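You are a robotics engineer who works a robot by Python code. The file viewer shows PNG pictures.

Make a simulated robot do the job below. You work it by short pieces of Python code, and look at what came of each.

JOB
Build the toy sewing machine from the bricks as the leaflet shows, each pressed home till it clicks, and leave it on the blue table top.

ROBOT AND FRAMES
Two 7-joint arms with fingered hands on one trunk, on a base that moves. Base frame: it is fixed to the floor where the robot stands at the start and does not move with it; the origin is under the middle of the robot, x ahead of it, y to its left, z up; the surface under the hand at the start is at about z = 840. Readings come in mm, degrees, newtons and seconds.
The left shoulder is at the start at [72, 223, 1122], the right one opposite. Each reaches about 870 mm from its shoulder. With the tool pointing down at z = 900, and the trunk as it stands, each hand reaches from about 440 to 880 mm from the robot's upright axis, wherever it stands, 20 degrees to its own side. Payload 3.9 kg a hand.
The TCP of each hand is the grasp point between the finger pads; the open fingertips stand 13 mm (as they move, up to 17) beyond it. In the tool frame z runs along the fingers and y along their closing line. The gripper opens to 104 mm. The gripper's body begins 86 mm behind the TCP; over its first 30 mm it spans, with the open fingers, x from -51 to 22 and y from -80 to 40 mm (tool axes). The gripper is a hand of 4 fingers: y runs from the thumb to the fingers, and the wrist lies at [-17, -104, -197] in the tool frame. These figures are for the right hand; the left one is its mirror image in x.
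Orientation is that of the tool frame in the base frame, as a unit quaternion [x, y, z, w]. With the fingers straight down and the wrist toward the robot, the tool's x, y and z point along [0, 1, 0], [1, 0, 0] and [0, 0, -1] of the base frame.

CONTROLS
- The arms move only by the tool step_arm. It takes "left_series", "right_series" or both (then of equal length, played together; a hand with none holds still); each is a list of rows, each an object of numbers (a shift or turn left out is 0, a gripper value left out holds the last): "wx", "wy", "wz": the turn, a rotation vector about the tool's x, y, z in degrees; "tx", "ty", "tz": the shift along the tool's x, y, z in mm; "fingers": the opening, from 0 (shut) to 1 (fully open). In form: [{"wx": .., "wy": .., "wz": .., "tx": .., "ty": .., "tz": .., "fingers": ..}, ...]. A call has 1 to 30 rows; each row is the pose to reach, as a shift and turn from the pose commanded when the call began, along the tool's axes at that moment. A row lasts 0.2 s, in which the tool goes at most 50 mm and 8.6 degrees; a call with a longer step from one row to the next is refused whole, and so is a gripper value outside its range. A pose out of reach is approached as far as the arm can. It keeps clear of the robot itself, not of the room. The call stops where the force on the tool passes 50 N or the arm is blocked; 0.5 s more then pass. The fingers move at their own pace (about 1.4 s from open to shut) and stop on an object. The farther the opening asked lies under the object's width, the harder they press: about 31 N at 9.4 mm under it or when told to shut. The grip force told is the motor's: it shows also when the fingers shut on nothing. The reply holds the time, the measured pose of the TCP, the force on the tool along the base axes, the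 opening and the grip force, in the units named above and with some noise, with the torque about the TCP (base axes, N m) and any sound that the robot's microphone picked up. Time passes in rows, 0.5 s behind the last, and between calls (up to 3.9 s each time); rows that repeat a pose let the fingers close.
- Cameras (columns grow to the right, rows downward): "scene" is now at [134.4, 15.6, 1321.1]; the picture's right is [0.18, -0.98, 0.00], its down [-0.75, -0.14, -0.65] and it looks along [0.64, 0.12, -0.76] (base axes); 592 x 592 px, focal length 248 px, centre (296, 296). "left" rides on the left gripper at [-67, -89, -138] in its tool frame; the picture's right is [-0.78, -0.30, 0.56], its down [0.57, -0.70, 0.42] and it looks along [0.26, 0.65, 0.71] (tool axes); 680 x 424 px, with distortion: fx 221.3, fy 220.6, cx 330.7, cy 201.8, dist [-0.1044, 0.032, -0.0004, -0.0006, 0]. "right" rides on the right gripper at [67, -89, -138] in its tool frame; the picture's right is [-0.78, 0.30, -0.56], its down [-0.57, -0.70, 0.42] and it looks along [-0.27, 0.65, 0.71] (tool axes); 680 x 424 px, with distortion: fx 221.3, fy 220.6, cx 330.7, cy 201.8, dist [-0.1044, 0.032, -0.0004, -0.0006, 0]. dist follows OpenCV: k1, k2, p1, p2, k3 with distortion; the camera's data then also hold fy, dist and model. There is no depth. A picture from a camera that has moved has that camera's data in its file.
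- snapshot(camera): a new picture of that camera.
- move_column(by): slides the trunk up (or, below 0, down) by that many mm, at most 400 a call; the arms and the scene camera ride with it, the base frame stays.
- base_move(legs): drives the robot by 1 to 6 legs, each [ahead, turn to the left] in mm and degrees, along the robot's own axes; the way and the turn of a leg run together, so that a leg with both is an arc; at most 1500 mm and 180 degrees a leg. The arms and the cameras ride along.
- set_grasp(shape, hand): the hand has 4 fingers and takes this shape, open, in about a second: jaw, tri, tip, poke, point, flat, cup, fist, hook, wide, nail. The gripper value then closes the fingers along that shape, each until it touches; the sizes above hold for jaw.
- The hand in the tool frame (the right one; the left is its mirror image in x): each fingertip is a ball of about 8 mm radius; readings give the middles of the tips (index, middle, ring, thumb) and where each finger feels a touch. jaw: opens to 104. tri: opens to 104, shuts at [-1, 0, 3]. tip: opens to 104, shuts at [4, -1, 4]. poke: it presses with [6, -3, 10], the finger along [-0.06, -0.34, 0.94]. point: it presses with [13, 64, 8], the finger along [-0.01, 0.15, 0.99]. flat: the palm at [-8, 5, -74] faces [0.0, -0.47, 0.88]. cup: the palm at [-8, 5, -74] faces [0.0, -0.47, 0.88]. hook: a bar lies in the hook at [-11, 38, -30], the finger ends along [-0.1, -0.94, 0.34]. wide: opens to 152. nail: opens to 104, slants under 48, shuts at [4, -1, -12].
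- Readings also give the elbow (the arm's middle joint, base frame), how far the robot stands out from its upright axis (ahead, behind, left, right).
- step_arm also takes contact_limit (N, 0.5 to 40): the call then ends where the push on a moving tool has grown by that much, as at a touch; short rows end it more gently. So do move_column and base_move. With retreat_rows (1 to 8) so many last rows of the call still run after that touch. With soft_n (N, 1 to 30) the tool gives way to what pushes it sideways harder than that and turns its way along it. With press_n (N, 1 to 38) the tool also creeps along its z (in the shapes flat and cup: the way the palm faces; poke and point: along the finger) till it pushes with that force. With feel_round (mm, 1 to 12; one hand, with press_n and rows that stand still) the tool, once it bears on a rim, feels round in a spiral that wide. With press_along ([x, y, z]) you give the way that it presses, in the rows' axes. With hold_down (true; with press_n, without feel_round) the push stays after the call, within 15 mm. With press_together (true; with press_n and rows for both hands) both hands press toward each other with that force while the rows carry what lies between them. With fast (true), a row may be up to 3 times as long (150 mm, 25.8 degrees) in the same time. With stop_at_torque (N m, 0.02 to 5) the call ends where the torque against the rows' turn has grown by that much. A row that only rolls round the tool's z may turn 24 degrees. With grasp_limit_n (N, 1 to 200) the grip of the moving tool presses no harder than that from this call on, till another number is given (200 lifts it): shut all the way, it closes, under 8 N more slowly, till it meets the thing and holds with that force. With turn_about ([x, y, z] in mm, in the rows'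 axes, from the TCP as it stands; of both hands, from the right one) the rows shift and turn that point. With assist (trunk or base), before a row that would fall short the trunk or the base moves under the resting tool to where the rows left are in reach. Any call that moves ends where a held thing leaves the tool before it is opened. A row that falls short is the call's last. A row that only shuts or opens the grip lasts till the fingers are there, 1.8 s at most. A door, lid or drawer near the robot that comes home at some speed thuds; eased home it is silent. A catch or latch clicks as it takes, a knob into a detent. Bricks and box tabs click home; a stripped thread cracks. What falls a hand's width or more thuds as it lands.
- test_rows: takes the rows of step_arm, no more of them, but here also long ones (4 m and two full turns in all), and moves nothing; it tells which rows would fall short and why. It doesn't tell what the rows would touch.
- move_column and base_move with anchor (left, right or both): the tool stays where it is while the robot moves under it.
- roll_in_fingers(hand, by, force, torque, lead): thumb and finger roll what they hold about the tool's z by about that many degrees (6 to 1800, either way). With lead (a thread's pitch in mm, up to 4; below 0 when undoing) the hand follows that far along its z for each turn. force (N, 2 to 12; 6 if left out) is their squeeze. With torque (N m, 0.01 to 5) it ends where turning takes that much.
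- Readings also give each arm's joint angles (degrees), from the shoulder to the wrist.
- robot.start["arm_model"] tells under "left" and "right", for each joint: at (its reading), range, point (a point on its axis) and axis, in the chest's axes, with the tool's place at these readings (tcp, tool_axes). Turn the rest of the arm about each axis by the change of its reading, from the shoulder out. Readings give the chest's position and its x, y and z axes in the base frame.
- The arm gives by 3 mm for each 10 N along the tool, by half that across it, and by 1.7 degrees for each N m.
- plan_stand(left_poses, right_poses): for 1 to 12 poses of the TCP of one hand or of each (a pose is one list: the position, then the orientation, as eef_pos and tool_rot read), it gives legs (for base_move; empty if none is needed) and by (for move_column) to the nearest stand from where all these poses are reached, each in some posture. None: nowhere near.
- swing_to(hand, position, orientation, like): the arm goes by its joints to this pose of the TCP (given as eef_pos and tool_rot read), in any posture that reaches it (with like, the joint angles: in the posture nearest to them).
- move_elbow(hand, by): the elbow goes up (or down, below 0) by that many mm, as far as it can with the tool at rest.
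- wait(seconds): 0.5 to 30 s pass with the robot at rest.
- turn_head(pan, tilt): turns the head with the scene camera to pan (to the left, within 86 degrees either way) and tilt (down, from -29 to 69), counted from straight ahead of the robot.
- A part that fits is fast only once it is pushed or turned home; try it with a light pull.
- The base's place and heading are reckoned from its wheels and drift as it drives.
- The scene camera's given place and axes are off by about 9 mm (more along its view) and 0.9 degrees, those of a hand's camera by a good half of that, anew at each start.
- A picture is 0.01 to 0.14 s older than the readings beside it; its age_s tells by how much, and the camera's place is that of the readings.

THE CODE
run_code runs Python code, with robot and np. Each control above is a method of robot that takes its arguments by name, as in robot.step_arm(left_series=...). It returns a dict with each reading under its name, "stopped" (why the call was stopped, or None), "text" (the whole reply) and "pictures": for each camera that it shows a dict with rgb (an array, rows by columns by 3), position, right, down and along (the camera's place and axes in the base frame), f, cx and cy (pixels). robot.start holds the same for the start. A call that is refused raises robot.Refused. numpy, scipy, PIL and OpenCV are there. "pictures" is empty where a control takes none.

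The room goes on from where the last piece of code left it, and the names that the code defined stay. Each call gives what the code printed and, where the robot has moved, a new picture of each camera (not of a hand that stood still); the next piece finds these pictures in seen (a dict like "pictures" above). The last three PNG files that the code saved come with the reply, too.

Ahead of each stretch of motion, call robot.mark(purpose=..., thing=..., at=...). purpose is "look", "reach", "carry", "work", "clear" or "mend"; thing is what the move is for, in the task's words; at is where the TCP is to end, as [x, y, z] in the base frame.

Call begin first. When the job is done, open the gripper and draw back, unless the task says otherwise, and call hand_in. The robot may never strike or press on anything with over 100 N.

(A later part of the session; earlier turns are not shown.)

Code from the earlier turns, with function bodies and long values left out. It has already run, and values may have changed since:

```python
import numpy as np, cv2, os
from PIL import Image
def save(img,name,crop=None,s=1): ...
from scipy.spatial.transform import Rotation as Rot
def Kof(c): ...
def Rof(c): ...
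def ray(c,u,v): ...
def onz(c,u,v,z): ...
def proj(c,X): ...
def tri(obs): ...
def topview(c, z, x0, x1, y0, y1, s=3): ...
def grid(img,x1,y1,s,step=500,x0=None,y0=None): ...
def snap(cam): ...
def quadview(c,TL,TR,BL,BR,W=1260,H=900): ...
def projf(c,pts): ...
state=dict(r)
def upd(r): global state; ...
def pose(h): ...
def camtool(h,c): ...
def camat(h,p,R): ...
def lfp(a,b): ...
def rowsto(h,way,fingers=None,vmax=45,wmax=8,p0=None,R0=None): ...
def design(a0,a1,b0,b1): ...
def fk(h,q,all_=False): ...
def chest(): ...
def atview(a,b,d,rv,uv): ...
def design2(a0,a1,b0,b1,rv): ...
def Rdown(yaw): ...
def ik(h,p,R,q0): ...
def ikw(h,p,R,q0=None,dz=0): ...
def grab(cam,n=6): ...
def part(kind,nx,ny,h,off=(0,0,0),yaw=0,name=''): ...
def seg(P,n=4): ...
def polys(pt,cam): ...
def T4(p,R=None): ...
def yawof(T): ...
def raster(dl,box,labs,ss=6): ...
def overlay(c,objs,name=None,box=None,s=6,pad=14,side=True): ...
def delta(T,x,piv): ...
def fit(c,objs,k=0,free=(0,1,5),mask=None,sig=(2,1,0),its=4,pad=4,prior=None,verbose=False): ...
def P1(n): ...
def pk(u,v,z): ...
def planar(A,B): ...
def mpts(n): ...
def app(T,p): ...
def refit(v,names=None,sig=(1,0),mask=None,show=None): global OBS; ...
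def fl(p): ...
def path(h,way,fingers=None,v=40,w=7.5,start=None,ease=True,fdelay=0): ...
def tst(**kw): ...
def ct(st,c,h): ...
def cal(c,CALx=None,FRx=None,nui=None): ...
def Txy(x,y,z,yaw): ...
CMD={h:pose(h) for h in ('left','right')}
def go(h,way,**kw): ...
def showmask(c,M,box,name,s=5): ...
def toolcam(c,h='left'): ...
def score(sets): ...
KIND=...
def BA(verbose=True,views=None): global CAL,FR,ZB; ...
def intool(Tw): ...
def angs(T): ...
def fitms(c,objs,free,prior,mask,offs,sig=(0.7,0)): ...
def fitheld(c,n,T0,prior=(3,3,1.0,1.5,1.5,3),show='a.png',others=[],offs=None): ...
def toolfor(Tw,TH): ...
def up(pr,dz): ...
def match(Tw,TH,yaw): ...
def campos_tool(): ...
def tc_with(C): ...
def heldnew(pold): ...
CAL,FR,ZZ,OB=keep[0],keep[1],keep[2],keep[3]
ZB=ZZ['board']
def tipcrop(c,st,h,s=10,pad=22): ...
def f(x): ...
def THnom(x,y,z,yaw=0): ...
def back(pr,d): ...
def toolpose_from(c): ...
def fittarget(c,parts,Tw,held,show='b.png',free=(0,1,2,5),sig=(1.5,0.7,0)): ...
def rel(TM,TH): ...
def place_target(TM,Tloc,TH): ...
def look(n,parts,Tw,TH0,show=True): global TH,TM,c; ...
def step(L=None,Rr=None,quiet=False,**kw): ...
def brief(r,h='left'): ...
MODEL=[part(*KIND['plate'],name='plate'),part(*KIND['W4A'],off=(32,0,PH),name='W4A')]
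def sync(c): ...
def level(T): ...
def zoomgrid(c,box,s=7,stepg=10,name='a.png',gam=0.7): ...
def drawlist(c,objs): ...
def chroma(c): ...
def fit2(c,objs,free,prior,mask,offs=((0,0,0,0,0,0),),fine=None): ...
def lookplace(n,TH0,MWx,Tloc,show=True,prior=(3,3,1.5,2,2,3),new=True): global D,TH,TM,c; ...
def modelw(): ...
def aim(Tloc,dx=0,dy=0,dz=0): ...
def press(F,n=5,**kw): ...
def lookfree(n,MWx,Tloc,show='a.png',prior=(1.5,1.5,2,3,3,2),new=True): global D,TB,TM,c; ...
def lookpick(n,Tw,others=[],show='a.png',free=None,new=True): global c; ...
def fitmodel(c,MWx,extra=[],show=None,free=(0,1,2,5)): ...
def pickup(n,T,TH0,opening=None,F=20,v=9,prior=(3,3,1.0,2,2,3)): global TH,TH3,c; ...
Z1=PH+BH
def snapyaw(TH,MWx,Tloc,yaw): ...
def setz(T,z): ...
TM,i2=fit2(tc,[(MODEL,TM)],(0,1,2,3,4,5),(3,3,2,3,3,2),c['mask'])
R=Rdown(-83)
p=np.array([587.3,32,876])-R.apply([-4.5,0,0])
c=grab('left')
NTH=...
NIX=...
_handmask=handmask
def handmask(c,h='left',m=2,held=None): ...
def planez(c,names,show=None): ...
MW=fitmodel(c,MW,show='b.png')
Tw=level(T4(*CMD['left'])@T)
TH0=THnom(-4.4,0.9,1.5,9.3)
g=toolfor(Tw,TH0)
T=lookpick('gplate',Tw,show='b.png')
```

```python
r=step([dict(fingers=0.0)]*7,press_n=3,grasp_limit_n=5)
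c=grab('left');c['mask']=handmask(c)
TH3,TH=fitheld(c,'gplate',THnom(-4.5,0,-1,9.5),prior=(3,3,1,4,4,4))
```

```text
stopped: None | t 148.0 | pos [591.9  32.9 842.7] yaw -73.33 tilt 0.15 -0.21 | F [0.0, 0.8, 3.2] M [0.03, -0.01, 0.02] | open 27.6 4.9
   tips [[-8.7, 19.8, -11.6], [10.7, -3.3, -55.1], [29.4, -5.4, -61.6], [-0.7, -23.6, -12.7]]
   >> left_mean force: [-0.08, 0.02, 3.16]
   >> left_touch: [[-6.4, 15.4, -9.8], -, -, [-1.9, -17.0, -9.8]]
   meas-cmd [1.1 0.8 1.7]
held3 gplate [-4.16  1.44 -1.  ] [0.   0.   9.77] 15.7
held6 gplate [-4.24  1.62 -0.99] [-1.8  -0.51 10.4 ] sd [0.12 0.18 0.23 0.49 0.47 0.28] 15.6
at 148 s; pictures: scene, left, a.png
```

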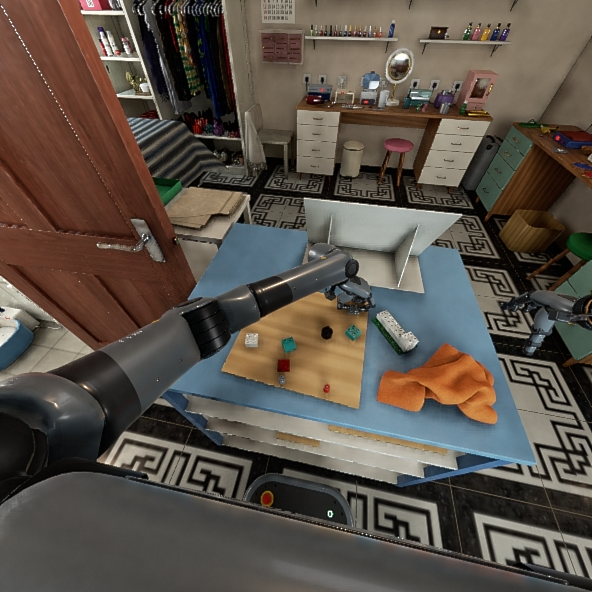

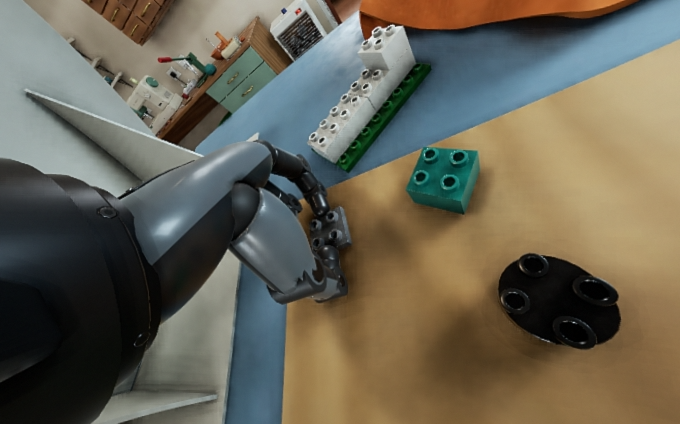

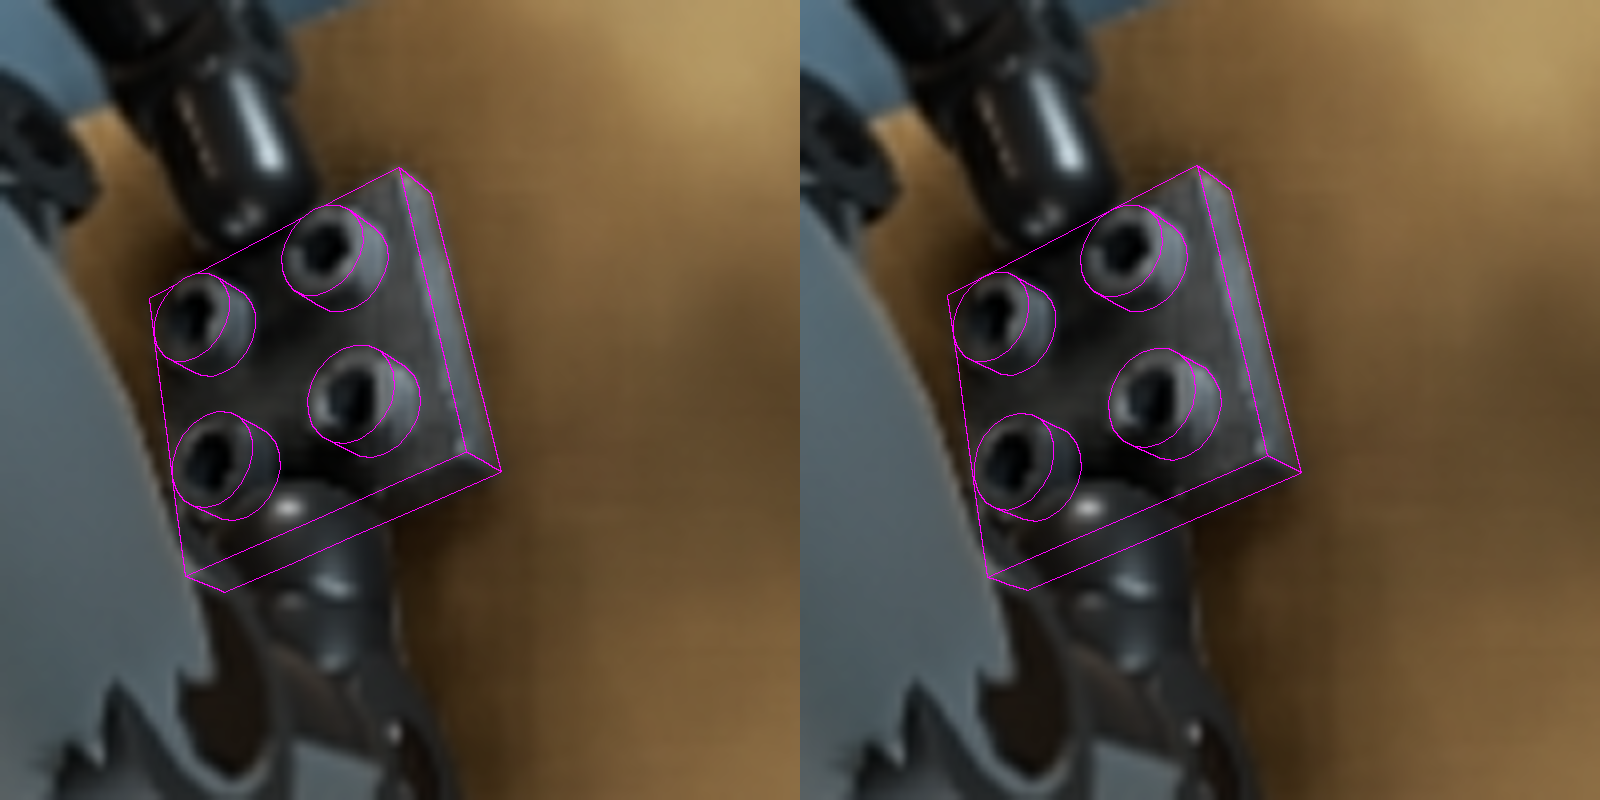

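```python
Tloc=Txy(48,0,Z1,0);TH=snapyaw(TH,MW,Tloc,-45);tg=toolfor(MW@Tloc,TH)
robot.mark(purpose="carry",thing="grey 2x2 plate to the needle end",at=fl(tg[0]))
r=step([dict(tz=-8.0),dict(tz=-16.0)])
c=grab('left');c['mask']=handmask(c);sync(c)
TH3,TH=fitheld(c,'gplate',TH,prior=(3,3,1.5,5,5,4))
```

```text
stopped: None | t 148.8 | pos [590.5  33.1 858.6] yaw -73.45 tilt 0.15 -0.21 | F [-0.2, 0.6, -0.4] M [-0.01, 0.02, -0.01] | open 26.6 5.1
   tips [[-9.7, 18.9, -12.0], [10.7, -3.3, -55.1], [29.4, -5.4, -61.6], [-0.5, -22.9, -13.2]]
   >> left_touch: [[-5.7, 14.1, -8.1], -, -, [-2.2, -16.7, -5.6]]
   meas-cmd [-0.3  1.   1.6]
held3 gplate [-4.65 -0.52 -0.99] [-1.81 -0.49  8.96] 16.3
held6 gplate [-4.34  0.88  0.8 ] [-4.8  -2.31  9.82] sd [0.11 0.14 0.21 0.32 0.38 0.2 ] 15.4
at 149 s; pictures: scene, left, a.png
```

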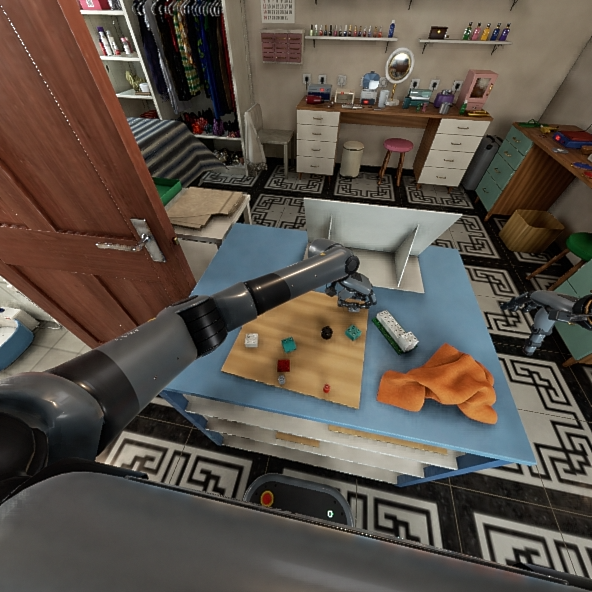

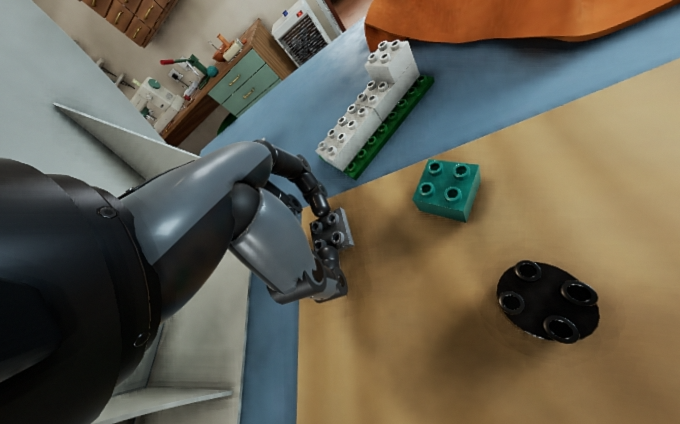

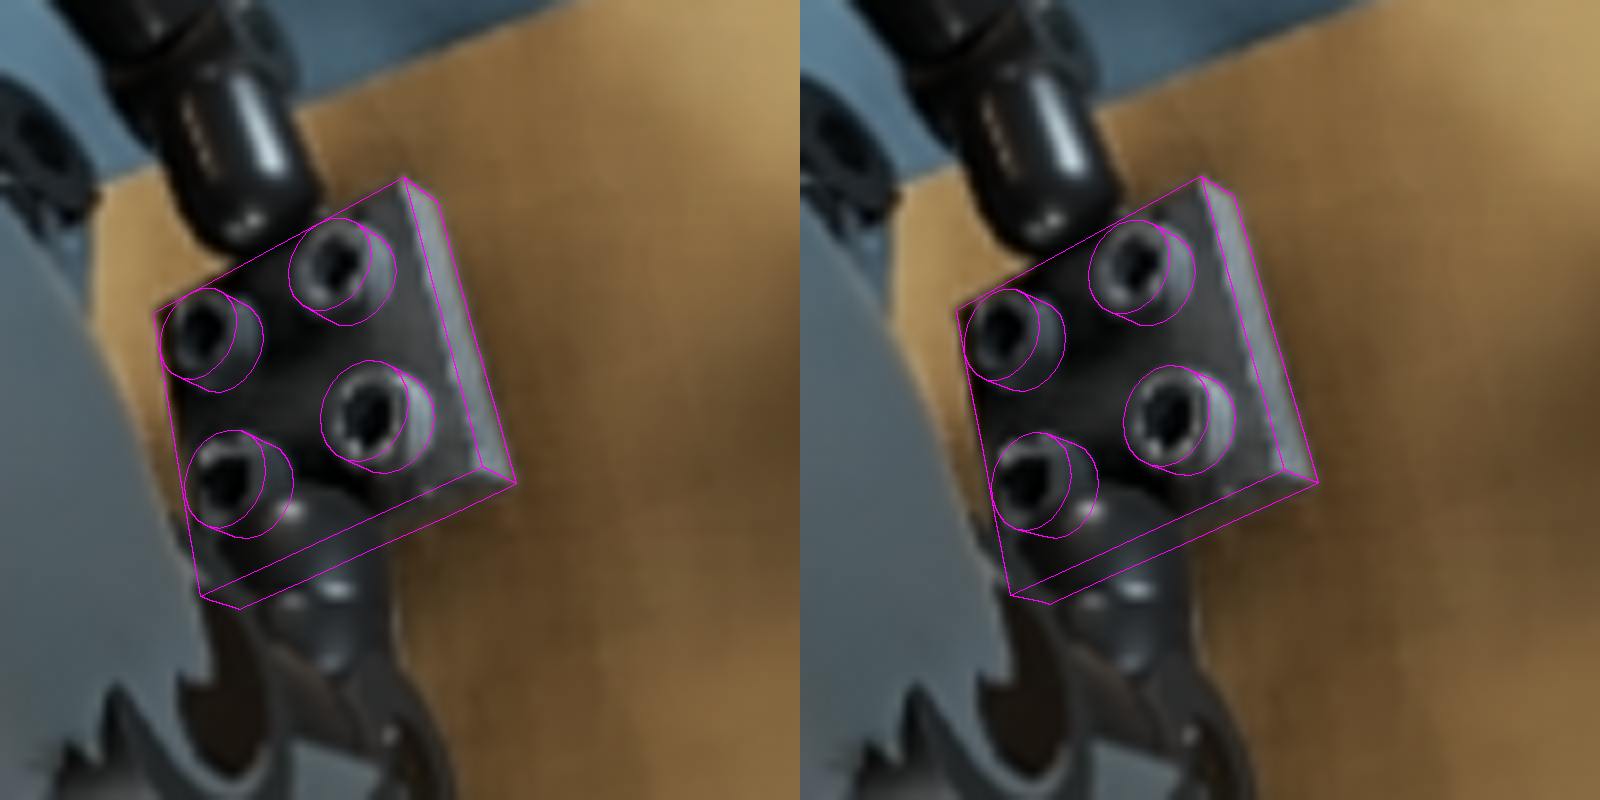

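```python
MW[2,3]=838.4
tg=toolfor(MW@Tloc,TH);p0_,R0_=CMD['left']
r=step(go('left',[(p0_+[0,-2,14],R0_),(p0_+[-3,-25,24],R0_),up(tg,16),up(tg,10)],v=20))
D=lookplace('gplate',TH,MW,Tloc,prior=(3,3,1.0,4,4,4))
cr=grab('right');save(cr['rgb'],'b.png',(20,50,220,230),6)
```

```text
stopped: None | t 150.7 | pos [576.9 -59.1 875.1] yaw -44.05 tilt 2.52 -4.78 | F [-0.1, -0.3, -0.2] M [-0.02, -0.01, -0.04] | open 26.5 5.1
   tips [[-9.7, 18.9, -12.0], [10.7, -3.3, -55.1], [29.4, -5.4, -61.6], [-0.5, -22.9, -13.2]]
   >> left_touch: [[-7.1, 13.8, -8.8], -, -, [-2.2, -16.8, -6.1]]
   meas-cmd [1.5 0.4 0. ]
held [-3.85  1.64  1.94] [-6.04 -2.45 10.49] sd [0.1  0.16 0.19 0.45 0.4  0.24] 17.7
model [-51.05  -6.14  35.2 ] [-4.99 -2.05  9.19] coarse [-51.2   -6.11  35.16] 9.27 guess [-53.69  -5.36  35.07] 9.86 sd [0.01 0.02 0.03 0.02] 15.4
OFFSET [-1.13 -3.17  8.87] yaw,pitch,roll [-1.3   0.36 -1.06]
at 151 s; pictures: scene, left, a.png, b.png
```

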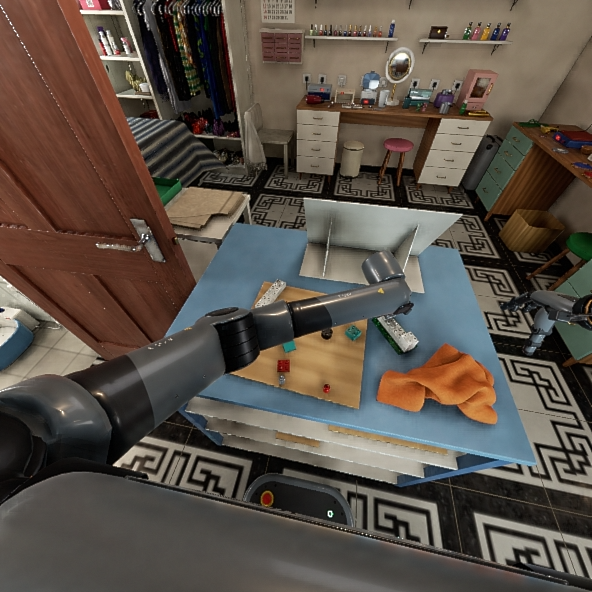

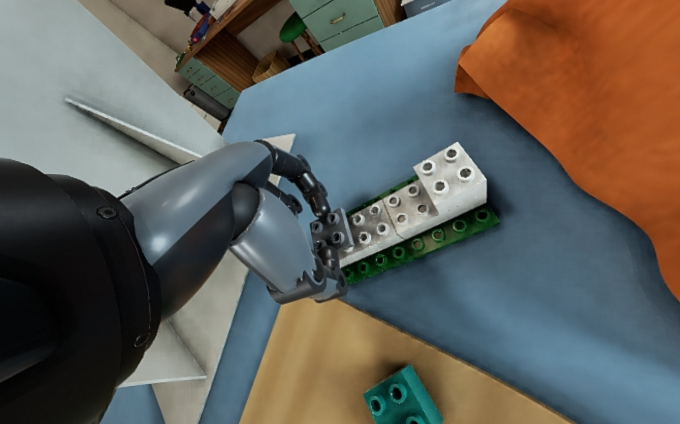

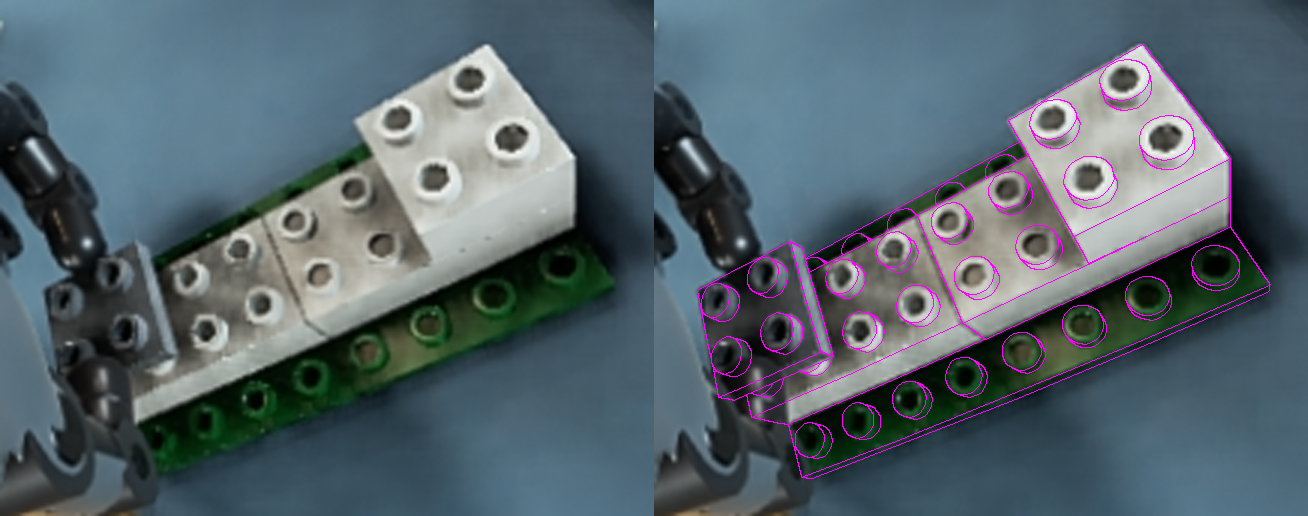

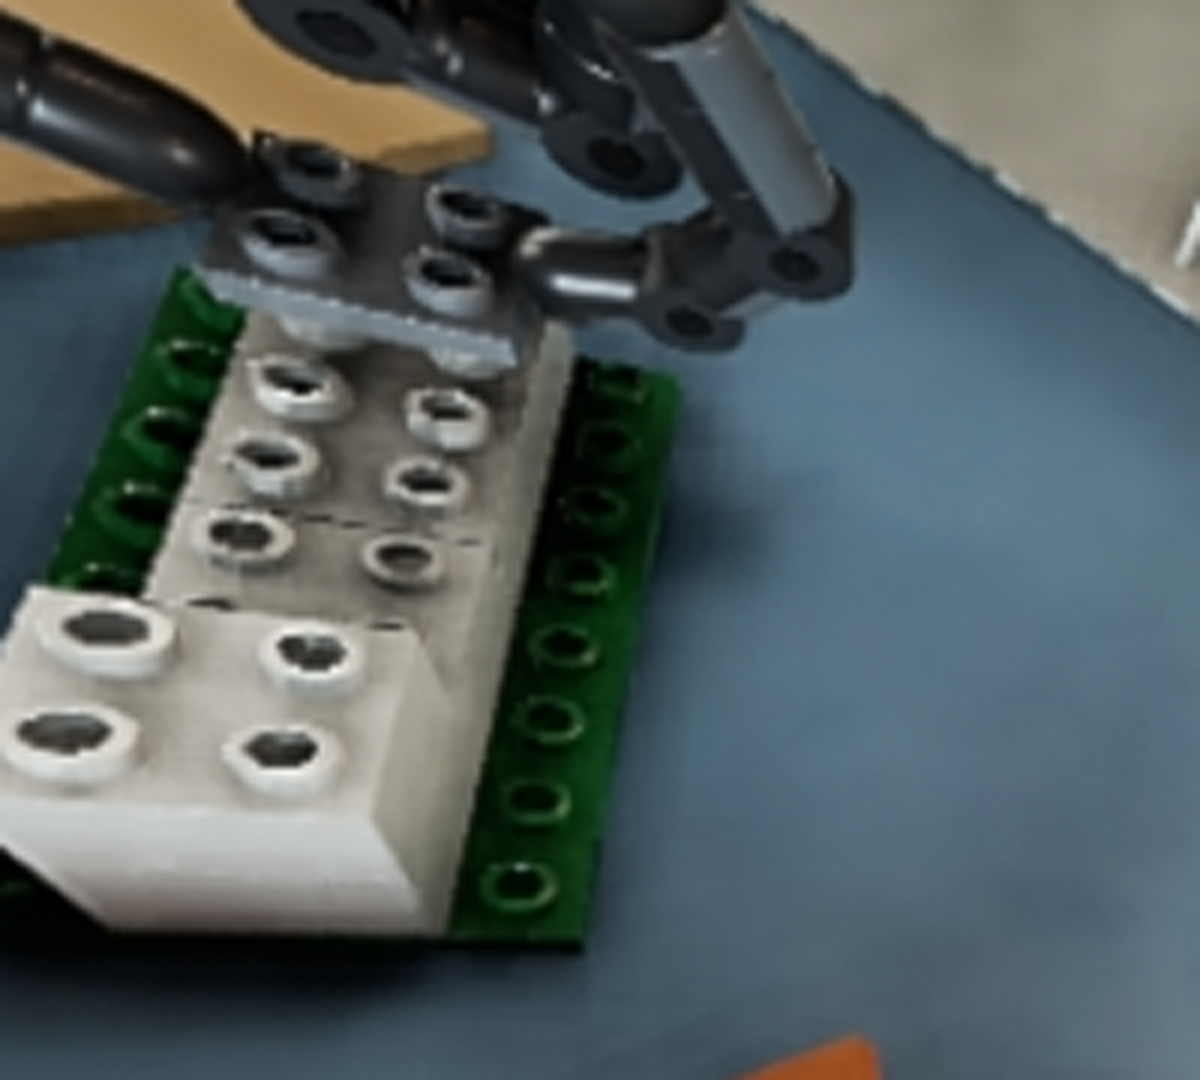

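```python
def spheres():
    tips=np.array(state['left_fingertips'],float);S_=[];nail=state['left_shape']=='nail' and tips[3,2]<-6
    def chain(pts):
        for (a,ra),(b,rb) in zip(pts[:-1],pts[1:]):
            for t in np.linspace(0,1,8):S_.append((np.array(a)*(1-t)+np.array(b)*t,ra*(1-t)+rb*t))
    for t in tips[:3]:
        if t[2]>-30:
            if nail:chain([(t,8.5),(t+[-1,17,-5],10),(t+[-2,32,-20],11),([t[0]-3,28,-70],13)])
            else:chain([(t,8.5),(t+[0,14,-11],10),(t+[0,25,-32],11),([t[0],28,-72],13)])
        else:chain([(t,9),([t[0],22,-30],11),([t[0],28,-72],13)])
    t=tips[3]
    chain([(t,9.5),(t+([-2,-25,-7] if nail else [0,-14,-20]),11),([0,-52,-48],15),([0,-45,-85],20)])
    chain([([-12,20,-82],18),([30,20,-82],18)]);chain([([-10,-20,-100],25),([30,-20,-100],25)]);chain([([0,-50,-120],30),([17,-104,-197],45)])
    return S_
def rightmask(cc,Ttool,piece=None):
    M=np.zeros(cc['rgb'].shape[:2],np.uint8);Sil=np.zeros_like(M);dp=1e9
    if piece is not None:
        for lab,u,hull in drawlist(cc,[piece]):cv2.fillPoly(Sil,[cv2.convexHull(np.round(u).astype(np.int32))],1)
        dp=np.linalg.norm(piece[1][:3,3]-cc['position'])
    ph=np.linspace(0,2*np.pi,14,endpoint=False)
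    for q,rad in spheres():
        w=app(Ttool,q)[0];d=w-cc['position'];dist=np.linalg.norm(d);d/=dist
        if d@cc['along']<0.35:continue
        a=np.cross(d,[0,0,1.]);a/=np.linalg.norm(a);b=np.cross(d,a)
        uv=projf(cc,w+rad*(np.cos(ph)[:,None]*a+np.sin(ph)[:,None]*b));m=np.zeros_like(M);cv2.fillPoly(m,[np.round(np.clip(uv,-3000,3000)).astype(np.int32)],1)
        if dist>dp+2:m[Sil>0]=0
        M|=m
    return M>0
RM=[None]
def stereo(n,Tloc,held=True,new=True,show='b.png'):
    """combine the left fit (TM, TH) with the right camera; returns the offset from Tloc"""
    global cr,TH,TB,D
    if new:cr=grab('right')
    cc=cal(cr);Tp=TH if held else TB;Dl=np.linalg.inv(TM)@Tp
    M0=RM[0] if RM[0] is not None else T4(*CMD['left'])@TM
    for rep in range(2 if RM[0] is None else 1):
        mask=rightmask(cc,M0@np.linalg.inv(TM),(P1(n),M0@Dl))
        M0,i2=fit2(cc,[(MODEL,M0),(P1(n),M0@Dl)],(0,1,2,5),(8,8,3,1,1,2),mask)
    M0,i2=fit(cc,[(MODEL,M0),(P1(n),M0@Dl)],free=range(6),mask=mask,sig=(0,),prior=(2,2,2,.4,.4,1),its=5)
    RM[0]=M0;mask=rightmask(cc,M0@np.linalg.inv(TM),(P1(n),M0@Dl));rnd=n in('gr','rr')
    Tr,info=fitms(cc,[(P1(n),M0@Dl),(MODEL,M0)],(0,1,2,3,4) if rnd else range(6),(2,2,2,1.5,1.5,1.5),mask,[(0,0,0,0,0,0),(1,0,0,0,0,0),(-1,0,0,0,0,0),(0,1,0,0,0,0),(0,-1,0,0,0,0)])
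    Dr=np.linalg.inv(M0)@Tr;h=KIND[n][3]*0.8+1
    A=np.zeros((3,3));b=np.zeros(3)
    for Dx,o in ((Dl,app(np.linalg.inv(TM),campos_tool())[0]),(Dr,app(np.linalg.inv(M0),cc['position'])[0])):
        q=app(Dx,[0,0,h])[0];d=(q-o)/np.linalg.norm(q-o);W=(np.eye(3)-np.outer(d,d))/0.25**2+np.outer(d,d)/1.5**2;A+=W;b+=W@q
    q=np.linalg.solve(A,b);Rm=Rot.from_matrix(np.array([Dl[:3,:3],Dr[:3,:3]])).mean().as_matrix()
    Dc=T4(q-Rm@[0,0,h],Rm);Li=np.linalg.inv(Tloc)
    with np.printoptions(precision=2):
        for nm,X in (('left ',Dl),('right',Dr),('BOTH ',Dc)):
            X=Li@X;print(nm,X[:3,3],Rot.from_matrix(X[:3,:3]).as_euler('ZYX',degrees=True))
        print('rms',round(i2['rms'],1),round(info['rms'],1),'right model',M0[:3,3],round(yawof(M0),2))
    if show:
        o=overlay(cc,[(MODEL,M0),(P1(n),M0@Dc)],None,s=5,pad=10);Image.fromarray(o).save(show)
    if held:TH=TM@Dc
    else:TB=TM@Dc
    D=Li@Dc;return D
D=stereo('gplate',Tloc,new=False)
```

```text
left  [-1.13 -3.17  8.87] [-1.3   0.36 -1.06]
right [-0.19 -0.71  9.84] [-0.3   0.7   0.66]
BOTH  [-2.32 -1.63 11.57] [-0.8   0.53 -0.2 ]
rms 15.3 17.6 right model [535.56 -88.47 836.43] 36.33
at 151 s; pictures: b.png
```

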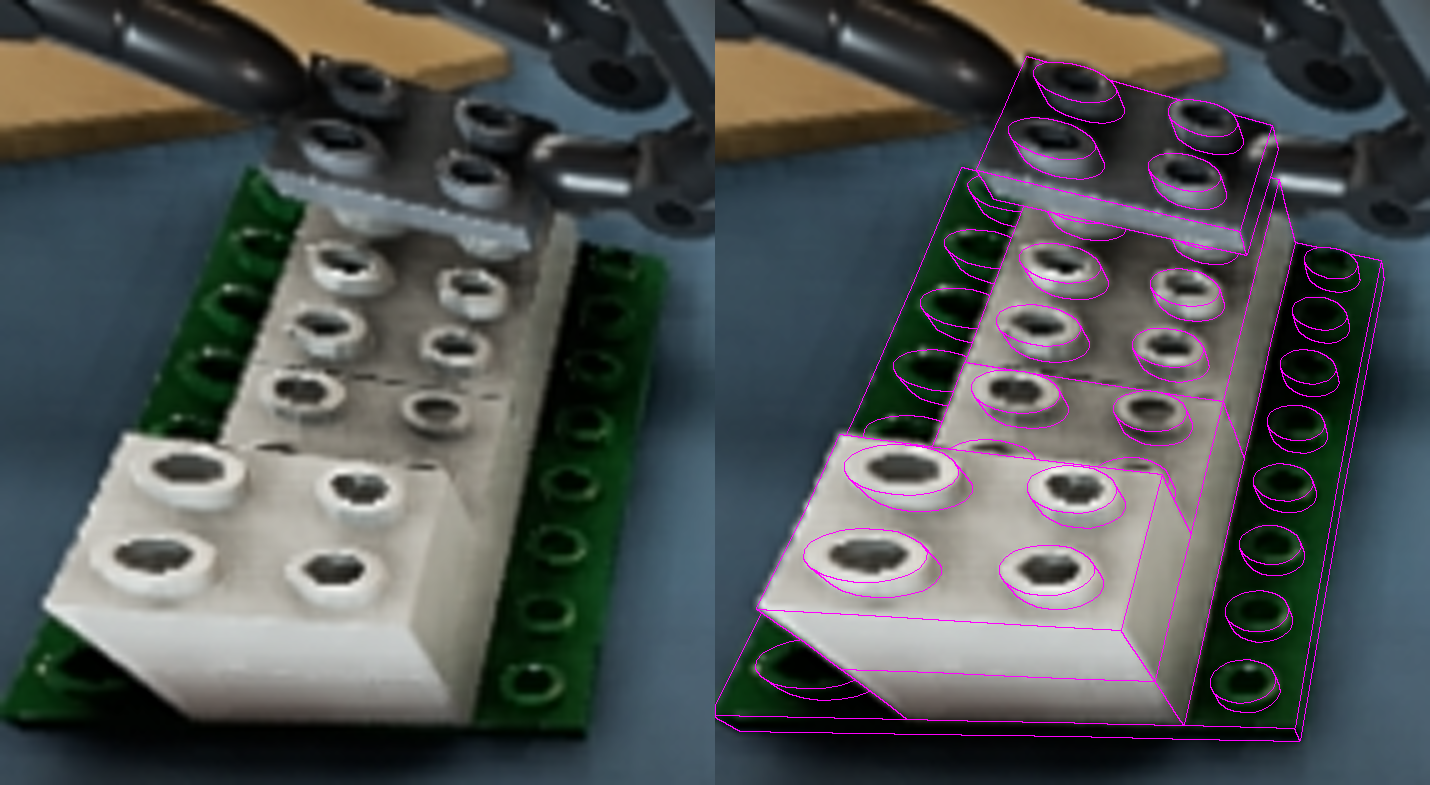

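```python
BIAS=np.zeros(3);MW=modelw()
r=step(go('left',[aim(Tloc,0,0,5.6)],v=4,ease=False))
D=lookplace('gplate',TH,MW,Tloc,prior=(3,3,0.5,2,2,2),show=False)
D=stereo('gplate',Tloc)
```

```text
stopped: None | t 151.6 | pos [576.7 -55.5 869. ] yaw -43.00 tilt 3.18 -4.74 | F [-0.1, -0.6, 0.3] M [0.02, 0.02, 0.02] | open 26.5 5.4
   tips [[-9.7, 18.9, -12.0], [10.7, -3.3, -55.1], [29.4, -5.4, -61.6], [-0.5, -22.9, -13.2]]
   >> left_touch: [[-6.8, 14.1, -8.1], -, -, [-2.0, -17.0, -5.9]]
   meas-cmd [-0.6  1.5 -0.2]
held [-4.54  0.34  0.12] [-5.35 -2.63 10.28] sd [0.1  0.14 0.18 0.39 0.42 0.21] 17.2
model [-53.59  -5.74  28.51] [-5.04 -2.77 10.28] coarse [-53.92  -5.5   28.86] 10.37 guess [-53.61  -5.59  27.63] 10.2 sd [0.01 0.02 0.03 0.02] 15.0
OFFSET [0.16 0.08 4.89] yaw,pitch,roll [-0.01 -0.18 -0.3 ]
left  [0.16 0.08 4.89] [-0.01 -0.18 -0.3 ]
right [0.42 0.48 5.53] [-0.01 -0.05  0.1 ]
BOTH  [-0.03  0.39  5.66] [-0.01 -0.11 -0.1 ]
rms 14.3 17.8 right model [535.3  -88.86 836.67] 36.43
at 152 s; pictures: scene, left, b.png
```

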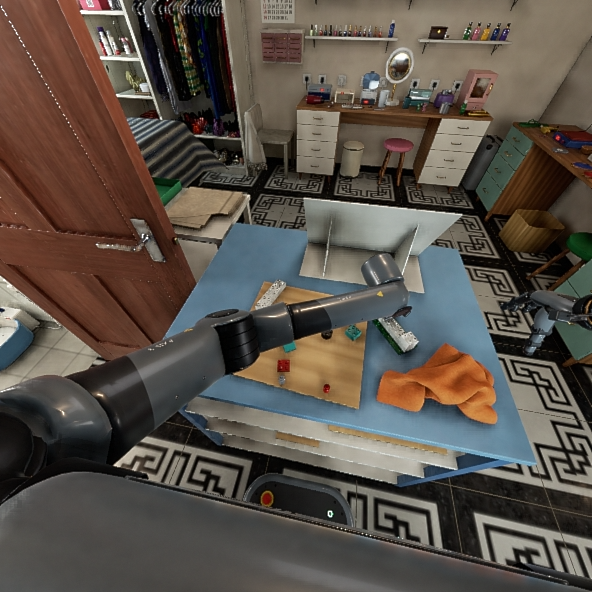

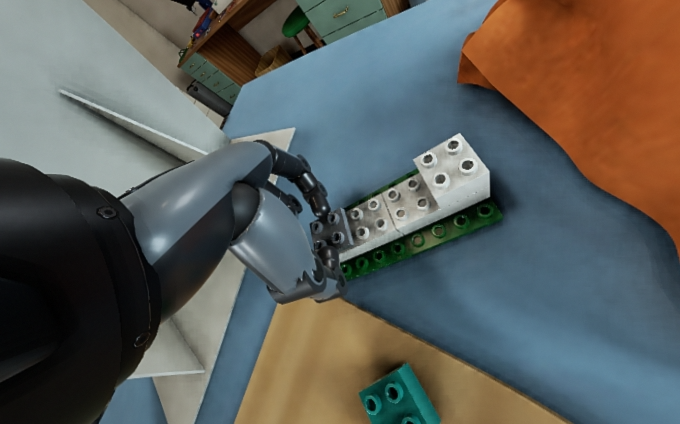

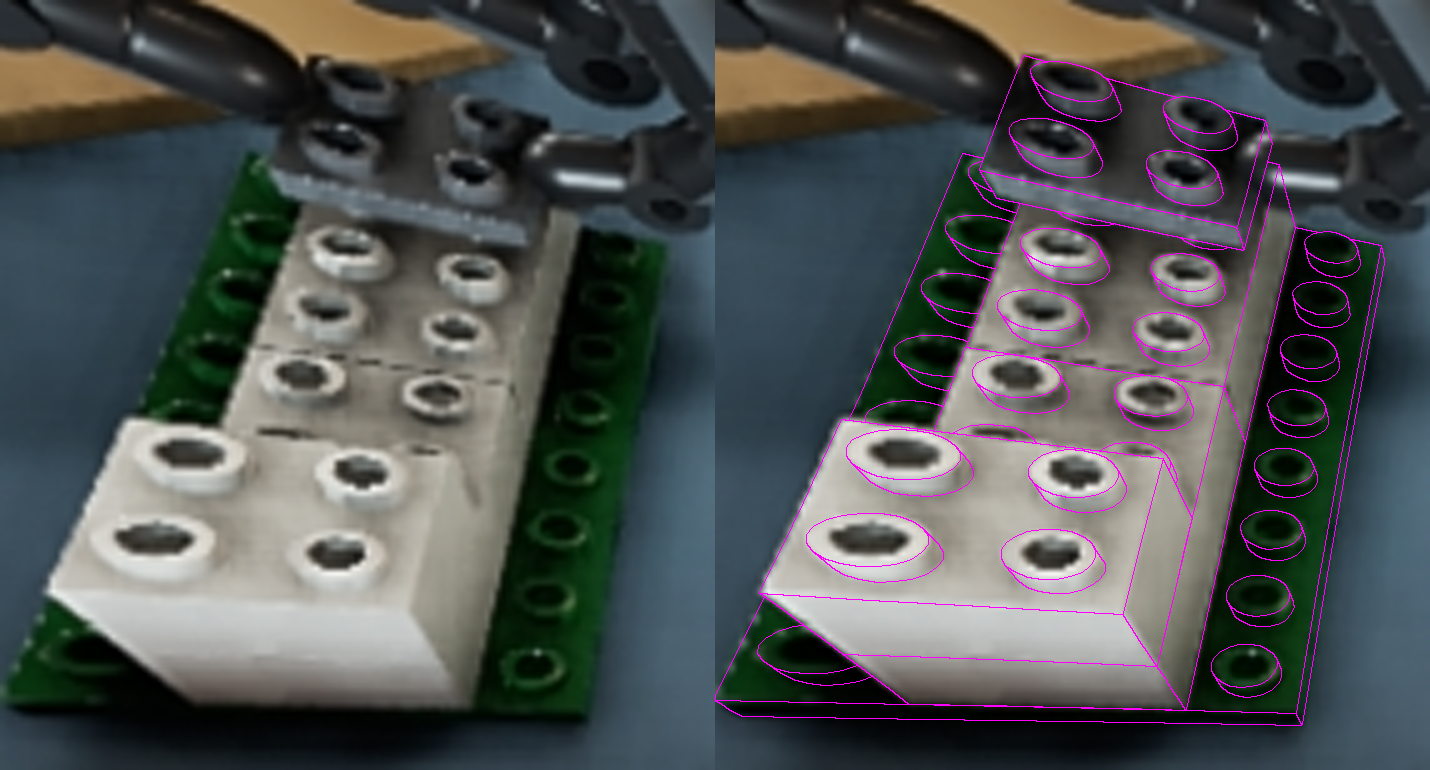

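```python
import inspect
cs=grab('scene');cl=grab('left');cr=grab('right')
Image.fromarray(cs['rgb']).resize((1184,1184),Image.LANCZOS).save('s.png')
Image.fromarray(cl['rgb']).resize((1360,848),Image.LANCZOS).save('l.png')
Image.fromarray(cr['rgb']).resize((1360,848),Image.LANCZOS).save('r.png')
```

```text
at 152 s; pictures: s.png, l.png, r.png
```

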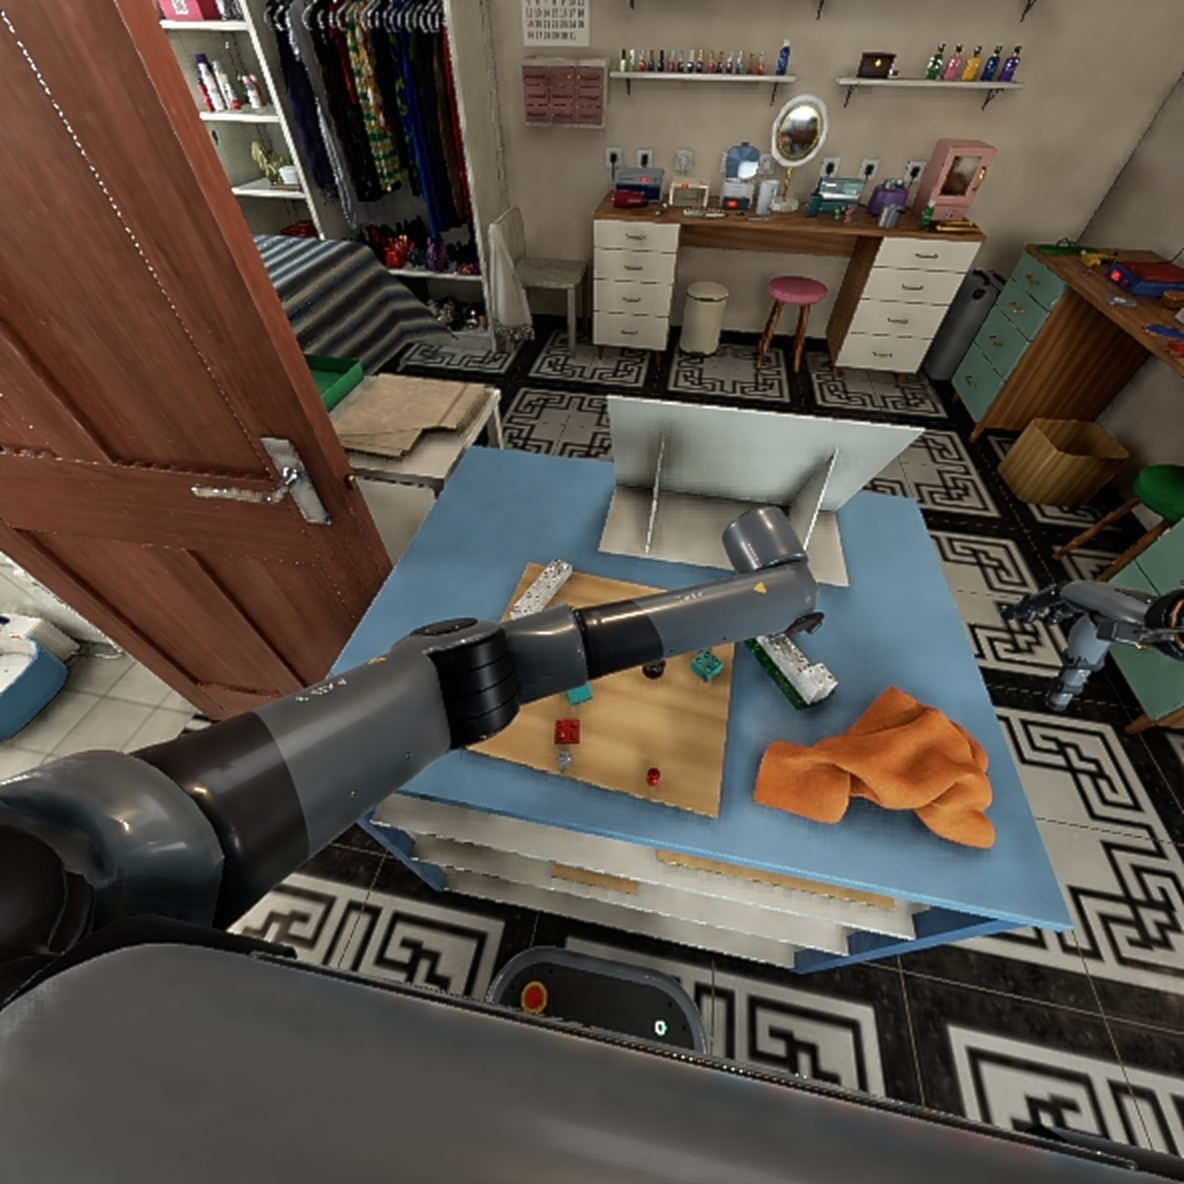

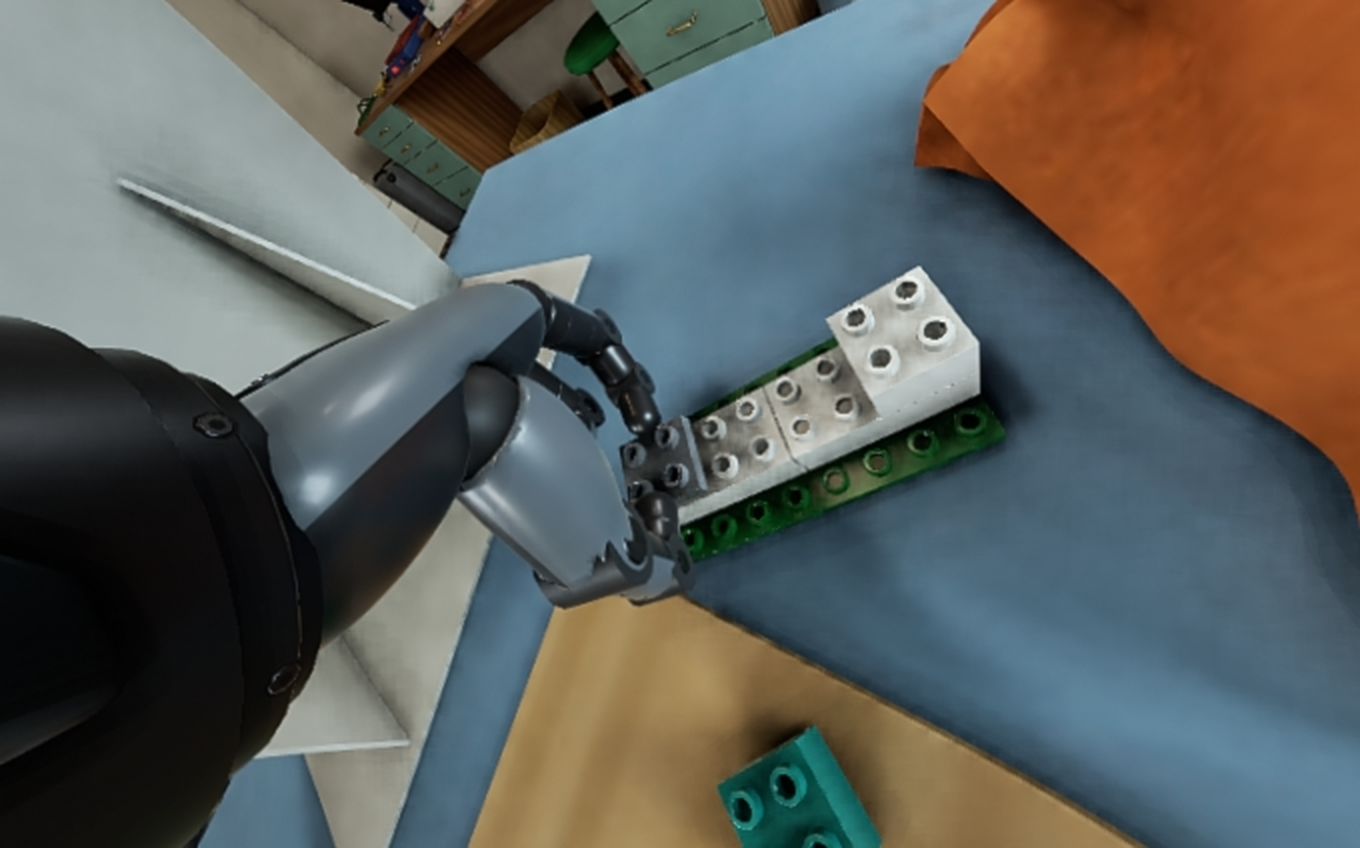

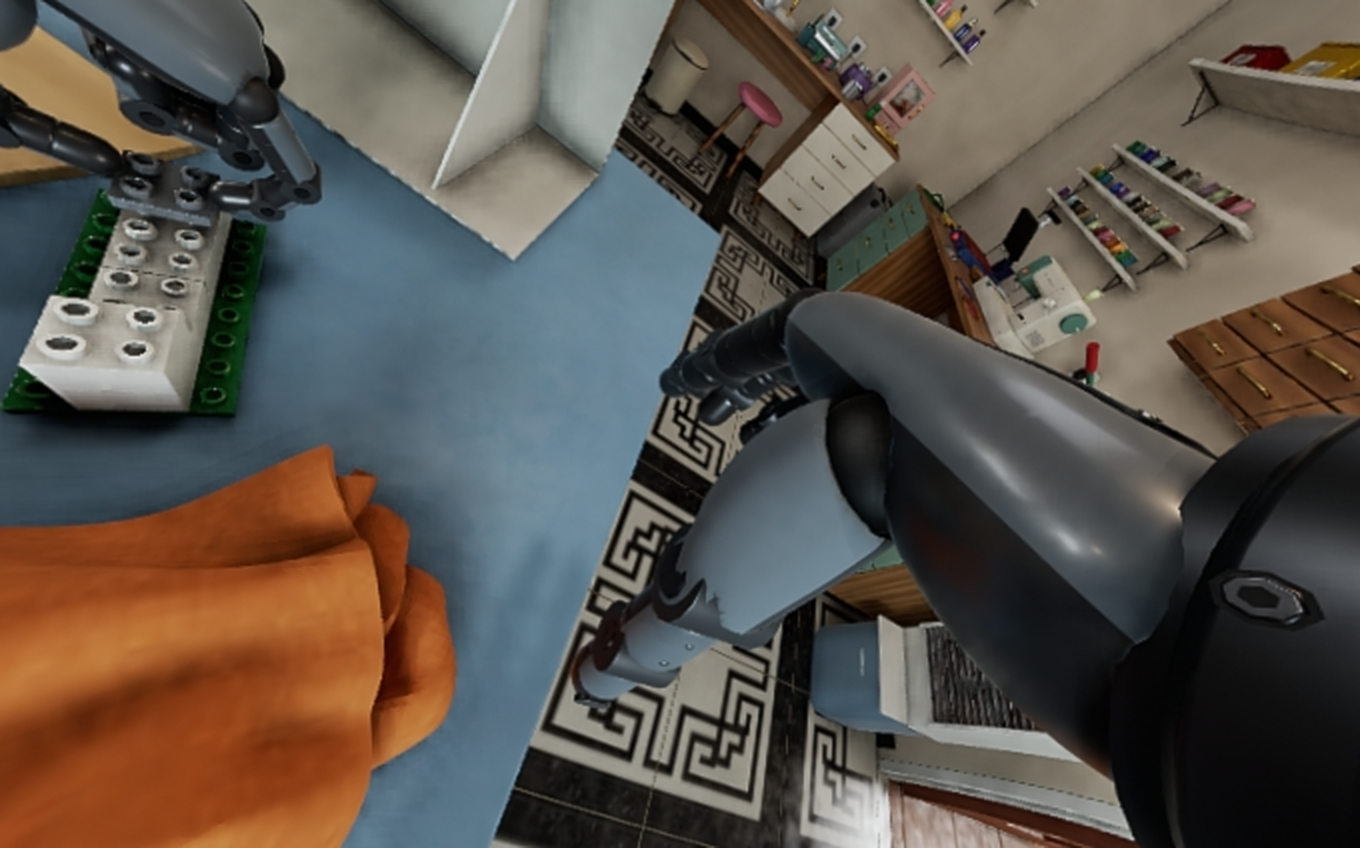

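```python
robot.mark(purpose='work',thing='grey 2x2 plate',at=fl(CMD['left'][0]-[0,0,5.6]))
r=press(6,5)
D=lookplace('gplate',TH,MW,Tloc,prior=(2,2,2,3,3,2)); D=stereo('gplate',Tloc)
```

```text
stopped: None | t 152.7 | pos [576.6 -55.7 866. ] yaw -43.01 tilt 3.13 -4.63 | F [-0.2, 1.4, 6.7] M [0.01, 0.05, -0.01] | open 27.0 5.1
   tips [[-9.7, 18.9, -12.0], [10.7, -3.3, -55.1], [29.4, -5.4, -61.6], [-0.5, -22.9, -13.2]]
   >> left_mean force: [0.08, 0.0, 2.82]
   >> left_touch: [[-4.8, 13.7, -7.7], -, -, [-1.0, -16.8, -5.3]]
   meas-cmd [-0.2  0.7  3.6]
held [-3.78  1.83  0.94] [-7.57 -4.37 10.63] sd [0.11 0.16 0.2  0.43 0.47 0.24] 17.4
model [-53.88  -6.57  24.96] [-4.96 -2.77 10.28] coarse [-53.95  -6.59  24.86] 10.41 guess [-53.75  -6.04  25.15] 10.23 sd [0.01 0.02 0.03 0.02] 16.0
OFFSET [ 1.79 -1.58  0.42] yaw,pitch,roll [-0.39  1.36 -2.74]
left  [ 1.79 -1.58  0.42] [-0.39  1.36 -2.74]
right [2.27 0.82 1.62] [ 0.38  2.17 -0.84]
BOTH  [ 0.46 -0.02  3.13] [-0.01  1.77 -1.79]
rms 14.5 16.6 right model [534.54 -89.13 836.36] 36.22
at 153 s; pictures: scene, left, a.png, b.png
```

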